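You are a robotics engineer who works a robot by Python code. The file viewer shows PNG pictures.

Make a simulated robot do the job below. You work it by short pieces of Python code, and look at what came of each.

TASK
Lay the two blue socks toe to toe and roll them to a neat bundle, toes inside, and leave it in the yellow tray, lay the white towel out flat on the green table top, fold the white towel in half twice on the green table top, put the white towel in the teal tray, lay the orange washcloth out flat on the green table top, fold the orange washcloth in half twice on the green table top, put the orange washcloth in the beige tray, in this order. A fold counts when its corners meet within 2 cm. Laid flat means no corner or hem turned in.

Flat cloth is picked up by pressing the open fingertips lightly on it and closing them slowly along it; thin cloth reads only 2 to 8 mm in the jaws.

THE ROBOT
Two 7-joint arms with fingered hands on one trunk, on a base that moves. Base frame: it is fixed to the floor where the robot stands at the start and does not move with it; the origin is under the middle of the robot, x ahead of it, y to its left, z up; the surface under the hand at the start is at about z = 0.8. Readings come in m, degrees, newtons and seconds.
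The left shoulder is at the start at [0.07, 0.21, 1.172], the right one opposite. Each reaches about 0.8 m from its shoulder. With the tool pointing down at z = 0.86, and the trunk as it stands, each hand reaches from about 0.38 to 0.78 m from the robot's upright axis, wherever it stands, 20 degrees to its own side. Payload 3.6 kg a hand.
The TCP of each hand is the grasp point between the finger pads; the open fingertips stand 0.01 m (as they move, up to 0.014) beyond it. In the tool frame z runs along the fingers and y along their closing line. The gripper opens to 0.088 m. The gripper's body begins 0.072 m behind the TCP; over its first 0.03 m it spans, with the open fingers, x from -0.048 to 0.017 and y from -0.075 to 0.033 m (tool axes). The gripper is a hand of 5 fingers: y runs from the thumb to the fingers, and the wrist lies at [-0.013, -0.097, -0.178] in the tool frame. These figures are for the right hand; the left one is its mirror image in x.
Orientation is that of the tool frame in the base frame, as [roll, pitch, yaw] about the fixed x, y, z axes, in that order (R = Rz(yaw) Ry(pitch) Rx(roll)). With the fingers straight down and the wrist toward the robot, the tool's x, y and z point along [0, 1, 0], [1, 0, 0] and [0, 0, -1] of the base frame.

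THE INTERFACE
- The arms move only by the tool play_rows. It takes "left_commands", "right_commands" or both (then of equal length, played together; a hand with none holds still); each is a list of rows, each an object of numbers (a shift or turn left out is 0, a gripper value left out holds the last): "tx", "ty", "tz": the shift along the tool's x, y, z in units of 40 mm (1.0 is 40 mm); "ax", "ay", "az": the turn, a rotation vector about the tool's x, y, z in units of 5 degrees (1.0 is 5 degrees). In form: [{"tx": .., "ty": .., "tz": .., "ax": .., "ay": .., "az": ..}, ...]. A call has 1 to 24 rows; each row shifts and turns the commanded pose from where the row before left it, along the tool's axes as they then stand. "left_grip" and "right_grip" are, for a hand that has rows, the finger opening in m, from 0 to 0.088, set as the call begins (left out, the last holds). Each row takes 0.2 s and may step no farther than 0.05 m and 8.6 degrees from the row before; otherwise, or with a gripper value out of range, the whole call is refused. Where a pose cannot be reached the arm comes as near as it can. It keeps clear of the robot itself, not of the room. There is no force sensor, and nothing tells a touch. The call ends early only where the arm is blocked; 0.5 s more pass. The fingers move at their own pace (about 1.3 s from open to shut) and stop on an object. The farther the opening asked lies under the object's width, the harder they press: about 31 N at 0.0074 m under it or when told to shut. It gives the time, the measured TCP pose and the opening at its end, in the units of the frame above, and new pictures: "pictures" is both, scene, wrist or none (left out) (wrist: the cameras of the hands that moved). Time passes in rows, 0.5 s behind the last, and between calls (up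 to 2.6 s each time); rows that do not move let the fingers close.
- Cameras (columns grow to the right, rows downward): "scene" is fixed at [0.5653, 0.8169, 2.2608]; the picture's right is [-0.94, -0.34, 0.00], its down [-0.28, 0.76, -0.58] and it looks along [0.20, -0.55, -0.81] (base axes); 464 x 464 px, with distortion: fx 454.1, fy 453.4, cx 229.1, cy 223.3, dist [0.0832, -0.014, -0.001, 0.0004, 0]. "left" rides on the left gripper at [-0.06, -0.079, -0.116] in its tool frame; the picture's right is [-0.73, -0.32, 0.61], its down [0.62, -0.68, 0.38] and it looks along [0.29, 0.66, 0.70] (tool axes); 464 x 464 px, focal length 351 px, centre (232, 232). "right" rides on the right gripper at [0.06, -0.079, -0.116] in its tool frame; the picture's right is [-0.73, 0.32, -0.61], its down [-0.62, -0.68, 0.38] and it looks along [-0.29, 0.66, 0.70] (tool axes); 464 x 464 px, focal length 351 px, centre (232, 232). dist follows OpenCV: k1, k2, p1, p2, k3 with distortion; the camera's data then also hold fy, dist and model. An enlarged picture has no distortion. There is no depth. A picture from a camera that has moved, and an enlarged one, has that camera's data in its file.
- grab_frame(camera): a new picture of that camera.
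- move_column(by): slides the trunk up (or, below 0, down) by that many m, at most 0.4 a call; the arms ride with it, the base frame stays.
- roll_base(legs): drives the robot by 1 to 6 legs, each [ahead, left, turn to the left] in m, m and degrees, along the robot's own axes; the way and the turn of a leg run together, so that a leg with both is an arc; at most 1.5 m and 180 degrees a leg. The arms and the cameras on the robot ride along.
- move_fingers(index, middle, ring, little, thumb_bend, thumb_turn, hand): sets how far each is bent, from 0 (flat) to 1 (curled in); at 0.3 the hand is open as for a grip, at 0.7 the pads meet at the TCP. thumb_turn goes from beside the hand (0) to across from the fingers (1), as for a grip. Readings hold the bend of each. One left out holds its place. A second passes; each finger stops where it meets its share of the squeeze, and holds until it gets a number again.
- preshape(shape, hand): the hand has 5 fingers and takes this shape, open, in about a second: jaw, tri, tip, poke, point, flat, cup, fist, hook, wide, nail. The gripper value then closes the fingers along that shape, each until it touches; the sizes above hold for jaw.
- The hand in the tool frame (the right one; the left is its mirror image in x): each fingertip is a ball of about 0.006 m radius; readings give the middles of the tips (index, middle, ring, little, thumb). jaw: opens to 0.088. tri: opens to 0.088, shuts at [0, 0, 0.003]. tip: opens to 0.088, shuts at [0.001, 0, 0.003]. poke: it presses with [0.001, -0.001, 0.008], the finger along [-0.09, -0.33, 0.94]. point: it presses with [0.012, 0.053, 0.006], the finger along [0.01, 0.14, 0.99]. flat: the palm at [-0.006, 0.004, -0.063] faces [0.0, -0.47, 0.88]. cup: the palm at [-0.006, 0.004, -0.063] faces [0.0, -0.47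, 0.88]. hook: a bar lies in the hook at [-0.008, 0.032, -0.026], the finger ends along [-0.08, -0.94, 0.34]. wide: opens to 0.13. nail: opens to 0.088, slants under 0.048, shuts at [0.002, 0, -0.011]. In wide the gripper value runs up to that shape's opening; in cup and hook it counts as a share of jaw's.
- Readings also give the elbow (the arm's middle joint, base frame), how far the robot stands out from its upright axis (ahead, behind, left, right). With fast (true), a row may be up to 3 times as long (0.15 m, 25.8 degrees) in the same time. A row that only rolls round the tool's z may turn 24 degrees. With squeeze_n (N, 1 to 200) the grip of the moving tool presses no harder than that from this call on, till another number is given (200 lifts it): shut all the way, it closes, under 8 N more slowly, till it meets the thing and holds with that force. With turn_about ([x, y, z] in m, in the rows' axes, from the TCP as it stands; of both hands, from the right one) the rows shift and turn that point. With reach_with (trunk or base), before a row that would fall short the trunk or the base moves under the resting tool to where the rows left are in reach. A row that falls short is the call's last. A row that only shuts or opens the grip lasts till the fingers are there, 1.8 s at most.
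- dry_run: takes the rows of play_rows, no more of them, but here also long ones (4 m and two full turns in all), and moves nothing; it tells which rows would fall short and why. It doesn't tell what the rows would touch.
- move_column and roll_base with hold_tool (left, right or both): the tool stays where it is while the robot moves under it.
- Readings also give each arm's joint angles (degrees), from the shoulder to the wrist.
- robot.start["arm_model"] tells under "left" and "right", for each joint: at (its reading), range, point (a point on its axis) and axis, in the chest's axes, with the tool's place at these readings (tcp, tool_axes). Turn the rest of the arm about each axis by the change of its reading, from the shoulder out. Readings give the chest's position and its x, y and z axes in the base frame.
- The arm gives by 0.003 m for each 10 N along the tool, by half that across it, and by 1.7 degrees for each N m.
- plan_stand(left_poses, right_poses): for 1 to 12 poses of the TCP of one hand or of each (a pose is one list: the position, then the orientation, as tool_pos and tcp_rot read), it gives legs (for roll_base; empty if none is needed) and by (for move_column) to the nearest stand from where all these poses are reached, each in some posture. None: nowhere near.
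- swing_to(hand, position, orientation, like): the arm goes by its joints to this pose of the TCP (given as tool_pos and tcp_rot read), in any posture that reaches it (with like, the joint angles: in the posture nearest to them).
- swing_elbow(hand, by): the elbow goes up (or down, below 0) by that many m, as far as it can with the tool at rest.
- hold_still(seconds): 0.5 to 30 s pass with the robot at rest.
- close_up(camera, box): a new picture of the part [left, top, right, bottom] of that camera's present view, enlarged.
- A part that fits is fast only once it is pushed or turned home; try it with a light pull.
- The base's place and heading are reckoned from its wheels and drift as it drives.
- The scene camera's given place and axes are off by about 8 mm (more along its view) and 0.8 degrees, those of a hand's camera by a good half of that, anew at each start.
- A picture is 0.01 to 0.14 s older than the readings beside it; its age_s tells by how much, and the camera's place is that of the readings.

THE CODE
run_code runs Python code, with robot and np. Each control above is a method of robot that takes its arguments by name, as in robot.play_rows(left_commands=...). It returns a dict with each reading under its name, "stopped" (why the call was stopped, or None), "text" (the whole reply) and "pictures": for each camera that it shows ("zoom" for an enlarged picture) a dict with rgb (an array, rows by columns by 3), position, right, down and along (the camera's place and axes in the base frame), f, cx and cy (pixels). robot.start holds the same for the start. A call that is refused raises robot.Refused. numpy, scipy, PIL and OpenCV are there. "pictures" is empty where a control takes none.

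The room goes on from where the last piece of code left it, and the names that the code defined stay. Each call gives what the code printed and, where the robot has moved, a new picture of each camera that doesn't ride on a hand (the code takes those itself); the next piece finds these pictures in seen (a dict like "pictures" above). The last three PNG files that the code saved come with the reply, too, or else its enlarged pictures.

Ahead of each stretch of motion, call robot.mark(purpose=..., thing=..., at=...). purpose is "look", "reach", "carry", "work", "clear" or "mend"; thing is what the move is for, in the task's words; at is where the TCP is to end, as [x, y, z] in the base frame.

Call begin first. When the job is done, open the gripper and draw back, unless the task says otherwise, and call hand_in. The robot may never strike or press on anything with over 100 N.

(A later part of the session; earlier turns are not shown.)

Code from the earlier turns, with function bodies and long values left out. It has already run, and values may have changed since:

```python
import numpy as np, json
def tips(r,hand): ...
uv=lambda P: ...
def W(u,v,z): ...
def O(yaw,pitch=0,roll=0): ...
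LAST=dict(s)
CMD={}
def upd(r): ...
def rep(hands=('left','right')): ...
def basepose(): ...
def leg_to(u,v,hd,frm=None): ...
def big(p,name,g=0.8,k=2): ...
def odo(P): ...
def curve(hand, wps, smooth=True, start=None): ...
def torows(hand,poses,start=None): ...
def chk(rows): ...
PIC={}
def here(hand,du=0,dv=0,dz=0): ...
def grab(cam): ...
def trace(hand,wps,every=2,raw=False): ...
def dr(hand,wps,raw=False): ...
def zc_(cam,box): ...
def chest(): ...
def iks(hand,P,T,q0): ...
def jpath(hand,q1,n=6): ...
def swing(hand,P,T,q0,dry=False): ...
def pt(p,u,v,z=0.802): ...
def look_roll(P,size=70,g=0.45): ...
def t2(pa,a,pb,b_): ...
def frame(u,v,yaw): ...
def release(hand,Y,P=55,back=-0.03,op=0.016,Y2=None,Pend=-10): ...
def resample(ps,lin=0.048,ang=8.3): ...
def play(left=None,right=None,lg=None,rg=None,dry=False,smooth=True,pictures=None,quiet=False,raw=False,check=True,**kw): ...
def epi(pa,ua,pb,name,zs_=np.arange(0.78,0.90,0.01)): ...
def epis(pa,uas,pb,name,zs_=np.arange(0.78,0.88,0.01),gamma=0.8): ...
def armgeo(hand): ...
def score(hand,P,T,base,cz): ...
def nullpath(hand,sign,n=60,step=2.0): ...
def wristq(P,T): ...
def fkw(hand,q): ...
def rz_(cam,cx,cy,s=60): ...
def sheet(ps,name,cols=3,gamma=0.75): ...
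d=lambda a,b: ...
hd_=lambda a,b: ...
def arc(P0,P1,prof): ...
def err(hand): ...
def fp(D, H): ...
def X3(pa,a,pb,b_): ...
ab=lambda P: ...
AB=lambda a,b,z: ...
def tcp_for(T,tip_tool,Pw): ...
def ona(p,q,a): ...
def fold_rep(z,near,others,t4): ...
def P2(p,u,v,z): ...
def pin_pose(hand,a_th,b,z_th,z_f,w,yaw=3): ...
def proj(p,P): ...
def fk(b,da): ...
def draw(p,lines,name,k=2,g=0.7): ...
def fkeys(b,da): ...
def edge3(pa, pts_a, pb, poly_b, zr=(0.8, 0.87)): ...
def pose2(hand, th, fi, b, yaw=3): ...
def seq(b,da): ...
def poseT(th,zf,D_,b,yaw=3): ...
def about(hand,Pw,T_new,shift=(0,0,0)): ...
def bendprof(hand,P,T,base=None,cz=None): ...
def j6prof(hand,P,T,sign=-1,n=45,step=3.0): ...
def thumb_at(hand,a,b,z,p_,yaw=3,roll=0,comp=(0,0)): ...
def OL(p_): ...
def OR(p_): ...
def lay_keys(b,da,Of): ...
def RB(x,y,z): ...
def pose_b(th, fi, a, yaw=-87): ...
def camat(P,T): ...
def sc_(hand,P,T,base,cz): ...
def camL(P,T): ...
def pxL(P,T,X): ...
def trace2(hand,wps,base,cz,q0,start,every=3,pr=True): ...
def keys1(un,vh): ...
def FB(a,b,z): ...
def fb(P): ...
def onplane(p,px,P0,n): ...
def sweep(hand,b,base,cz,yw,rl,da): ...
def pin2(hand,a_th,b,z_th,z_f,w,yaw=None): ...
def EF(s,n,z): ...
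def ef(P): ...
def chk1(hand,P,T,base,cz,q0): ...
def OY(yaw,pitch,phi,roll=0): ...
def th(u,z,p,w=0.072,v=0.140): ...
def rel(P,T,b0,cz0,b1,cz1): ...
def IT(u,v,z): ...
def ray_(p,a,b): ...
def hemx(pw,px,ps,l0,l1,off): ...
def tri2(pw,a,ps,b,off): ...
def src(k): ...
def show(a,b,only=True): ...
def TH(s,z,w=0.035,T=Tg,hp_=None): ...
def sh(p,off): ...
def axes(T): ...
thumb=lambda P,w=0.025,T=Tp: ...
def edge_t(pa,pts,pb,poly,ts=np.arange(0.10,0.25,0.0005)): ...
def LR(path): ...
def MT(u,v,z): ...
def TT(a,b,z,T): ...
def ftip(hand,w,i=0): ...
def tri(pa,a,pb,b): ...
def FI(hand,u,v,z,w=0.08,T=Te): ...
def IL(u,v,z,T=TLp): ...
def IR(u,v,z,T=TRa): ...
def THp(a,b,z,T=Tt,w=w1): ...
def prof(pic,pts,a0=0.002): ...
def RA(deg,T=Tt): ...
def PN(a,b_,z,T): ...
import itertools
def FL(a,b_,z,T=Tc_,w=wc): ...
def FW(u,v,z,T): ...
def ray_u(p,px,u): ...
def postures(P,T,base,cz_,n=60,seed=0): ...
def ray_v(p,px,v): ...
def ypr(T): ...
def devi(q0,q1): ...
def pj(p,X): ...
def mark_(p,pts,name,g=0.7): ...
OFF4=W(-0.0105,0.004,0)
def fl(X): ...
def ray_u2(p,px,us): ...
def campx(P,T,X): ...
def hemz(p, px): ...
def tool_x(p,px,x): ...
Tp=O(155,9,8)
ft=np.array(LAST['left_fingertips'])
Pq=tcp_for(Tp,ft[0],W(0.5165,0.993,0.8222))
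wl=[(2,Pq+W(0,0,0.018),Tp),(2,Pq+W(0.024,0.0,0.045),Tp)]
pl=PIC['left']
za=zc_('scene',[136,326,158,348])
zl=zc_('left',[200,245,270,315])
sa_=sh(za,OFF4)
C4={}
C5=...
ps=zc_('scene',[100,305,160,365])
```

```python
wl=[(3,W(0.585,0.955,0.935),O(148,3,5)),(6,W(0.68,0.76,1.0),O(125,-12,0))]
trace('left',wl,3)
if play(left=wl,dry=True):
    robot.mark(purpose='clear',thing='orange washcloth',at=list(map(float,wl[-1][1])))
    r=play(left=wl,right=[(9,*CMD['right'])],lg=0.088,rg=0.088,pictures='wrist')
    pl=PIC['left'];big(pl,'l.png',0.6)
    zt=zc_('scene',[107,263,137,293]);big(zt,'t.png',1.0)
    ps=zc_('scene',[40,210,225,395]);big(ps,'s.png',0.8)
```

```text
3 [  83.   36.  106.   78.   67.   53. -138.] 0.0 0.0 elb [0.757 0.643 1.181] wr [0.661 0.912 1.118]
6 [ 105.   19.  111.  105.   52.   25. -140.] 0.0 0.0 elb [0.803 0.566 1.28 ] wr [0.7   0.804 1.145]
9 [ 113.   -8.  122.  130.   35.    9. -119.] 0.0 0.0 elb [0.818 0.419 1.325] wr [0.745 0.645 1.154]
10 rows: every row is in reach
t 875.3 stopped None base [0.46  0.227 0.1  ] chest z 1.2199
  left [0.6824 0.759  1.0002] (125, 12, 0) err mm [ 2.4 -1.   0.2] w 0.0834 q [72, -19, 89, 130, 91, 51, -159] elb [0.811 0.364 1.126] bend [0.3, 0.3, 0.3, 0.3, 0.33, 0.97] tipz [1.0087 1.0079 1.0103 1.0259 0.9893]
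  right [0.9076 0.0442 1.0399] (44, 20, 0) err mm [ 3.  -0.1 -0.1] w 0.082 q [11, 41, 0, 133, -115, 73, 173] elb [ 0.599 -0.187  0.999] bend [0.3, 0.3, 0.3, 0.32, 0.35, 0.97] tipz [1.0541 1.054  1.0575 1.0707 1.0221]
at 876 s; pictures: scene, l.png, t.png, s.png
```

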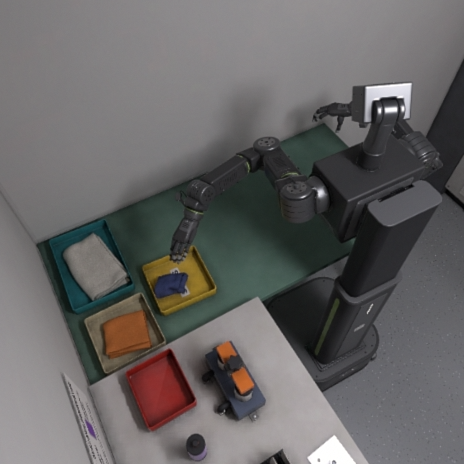

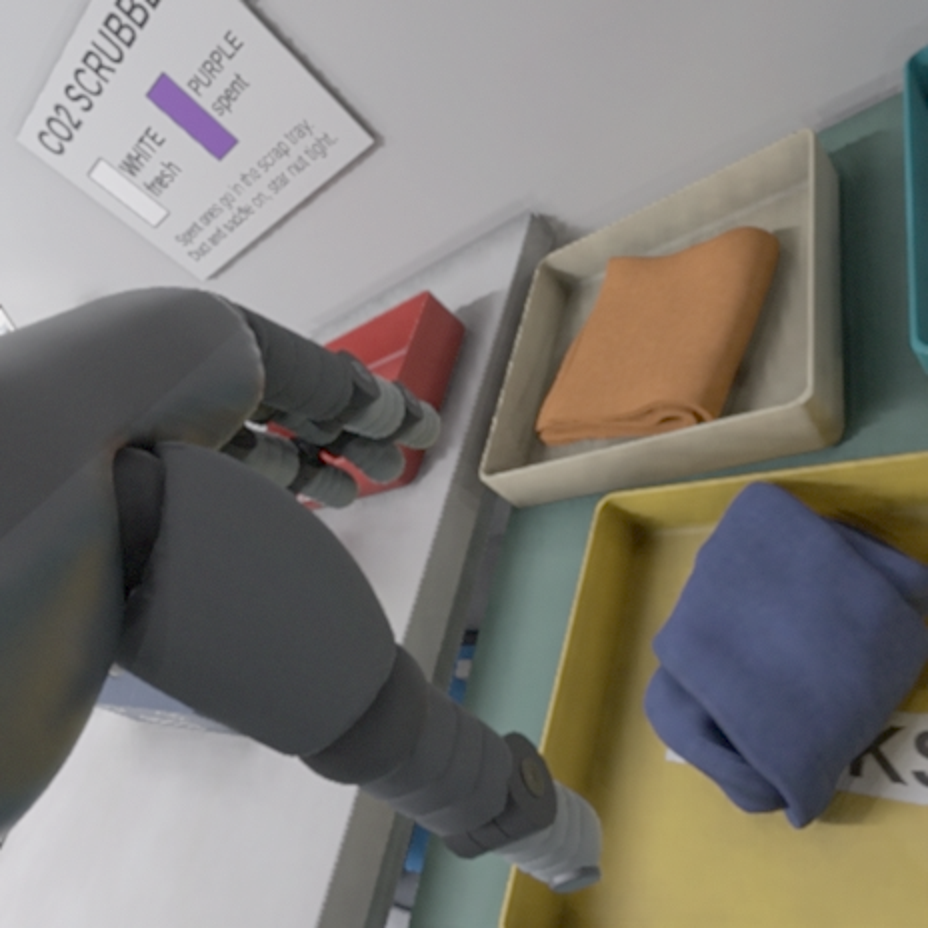

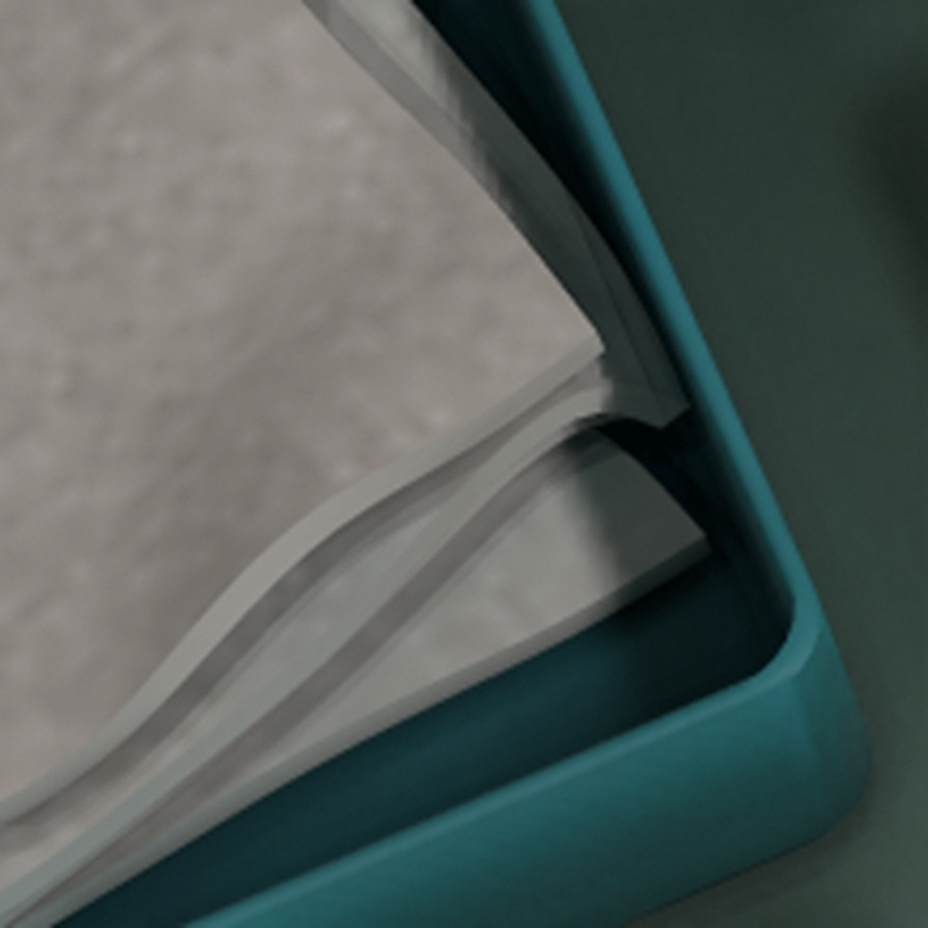

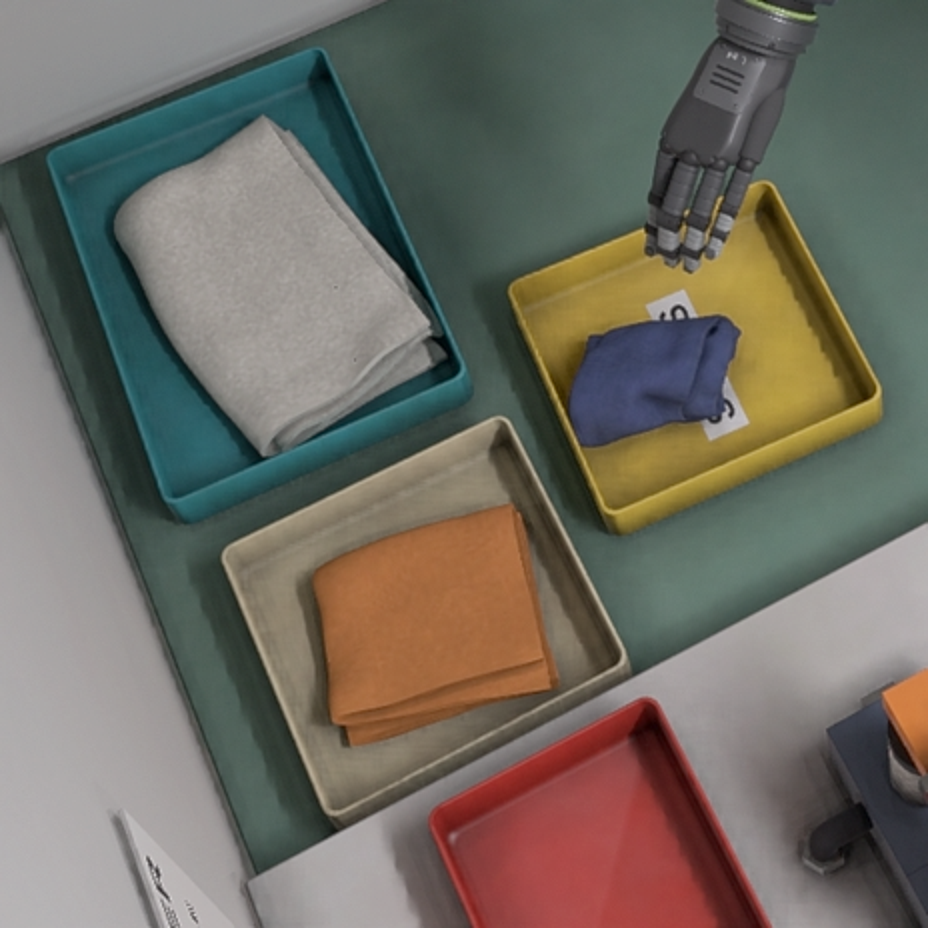

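```python
r=upd(robot.hold_still(seconds=2.0))
zl=zc_('left',[255,185,305,235]);big(zl,'a.png',0.7)
za=zc_('scene',[136,326,158,348]);big(za,'b.png',0.7)
zf=zc_('scene',[98,345,120,367]);big(zf,'c.png',0.7)
```

```text
at 882 s; pictures: scene, a.png, b.png, c.png
```

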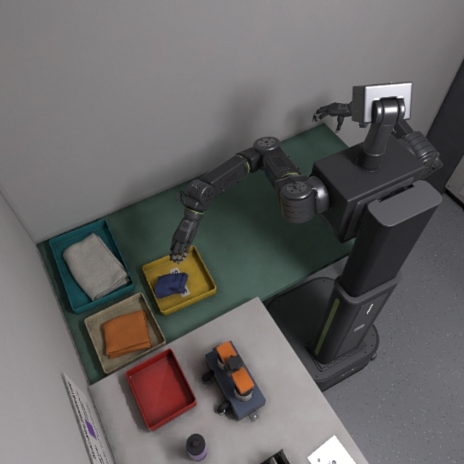

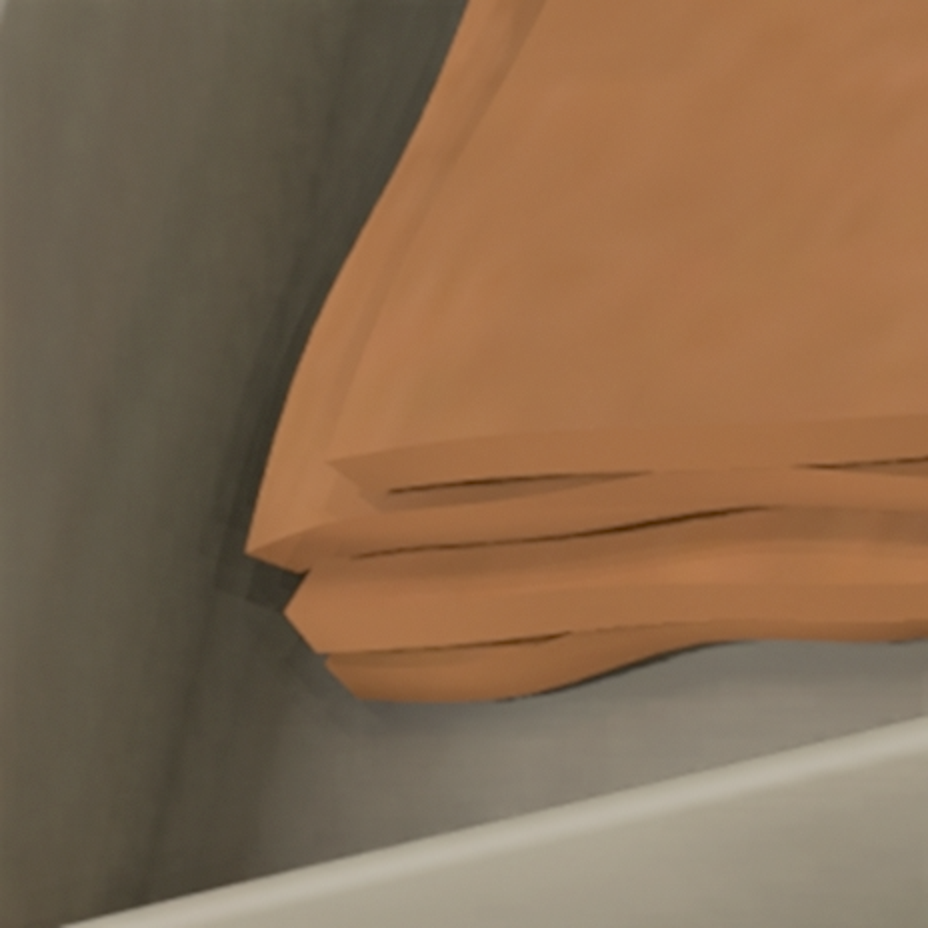

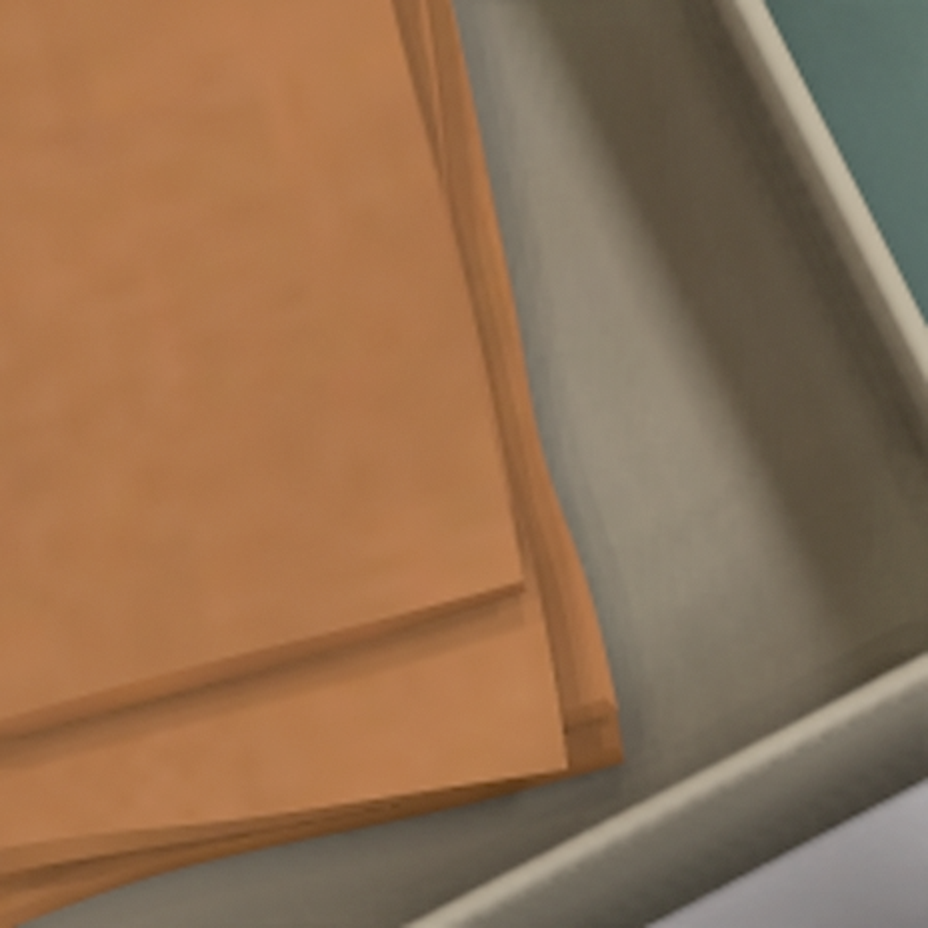

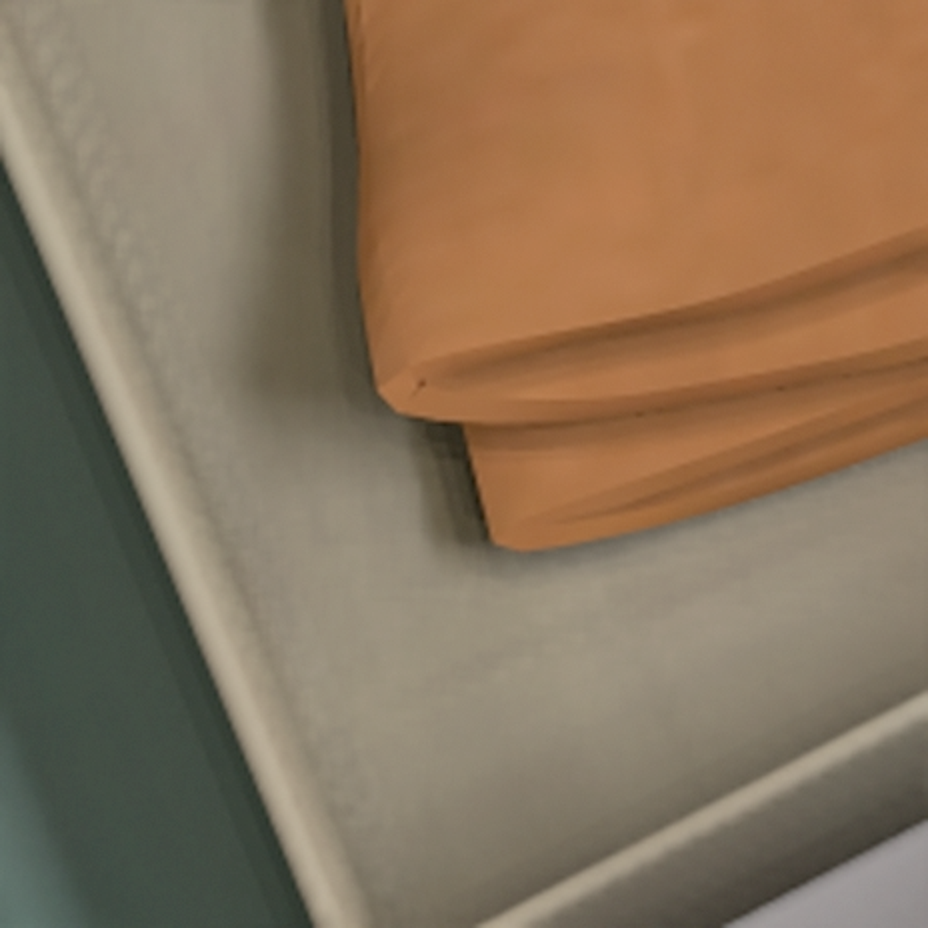

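```python
sa_=sh(za,OFF4);C4={}
for nm,a,b_ in[('top',(328,462),(523,580)),('2nd',(245,552),(567,764)),('3rd',(283,610),(614,702)),('bot',(325,664),(622,755))]:
    X,e=tri(zl,a,sa_,b_);C4[nm]=X;print(nm,uv(X),round(float(e),4))
for p,q in itertools.combinations(C4,2): dd=C4[p]-C4[q];print(p,q,'xy %.1f  3D %.1f mm'%(1000*np.linalg.norm(dd[:2]),1000*np.linalg.norm(dd)))
sf=sh(zf,OFF4);a=P2(sf,385,390,0.826);b_=P2(sf,495,535,0.809);print('fold ends',uv(a),uv(b_),np.linalg.norm((a-b_)[:2]))
```

```text
top [0.518 0.965 0.825] 0.0024
2nd [0.502 0.969 0.815] 0.0029
3rd [0.506 0.963 0.814] 0.0016
bot [0.504 0.964 0.806] 0.002
top 2nd xy 16.7  3D 19.6 mm
top 3rd xy 12.3  3D 16.5 mm
top bot xy 14.5  3D 23.9 mm
2nd 3rd xy 7.8  3D 7.8 mm
2nd bot xy 5.6  3D 10.3 mm
3rd bot xy 2.8  3D 8.5 mm
fold ends [0.546 1.1   0.826] [0.534 1.096 0.809] 0.012900098995317872
at 882 s; pictures: none, as the robot has not moved
```

Request:
hand_in()

```text
Handed in.
```

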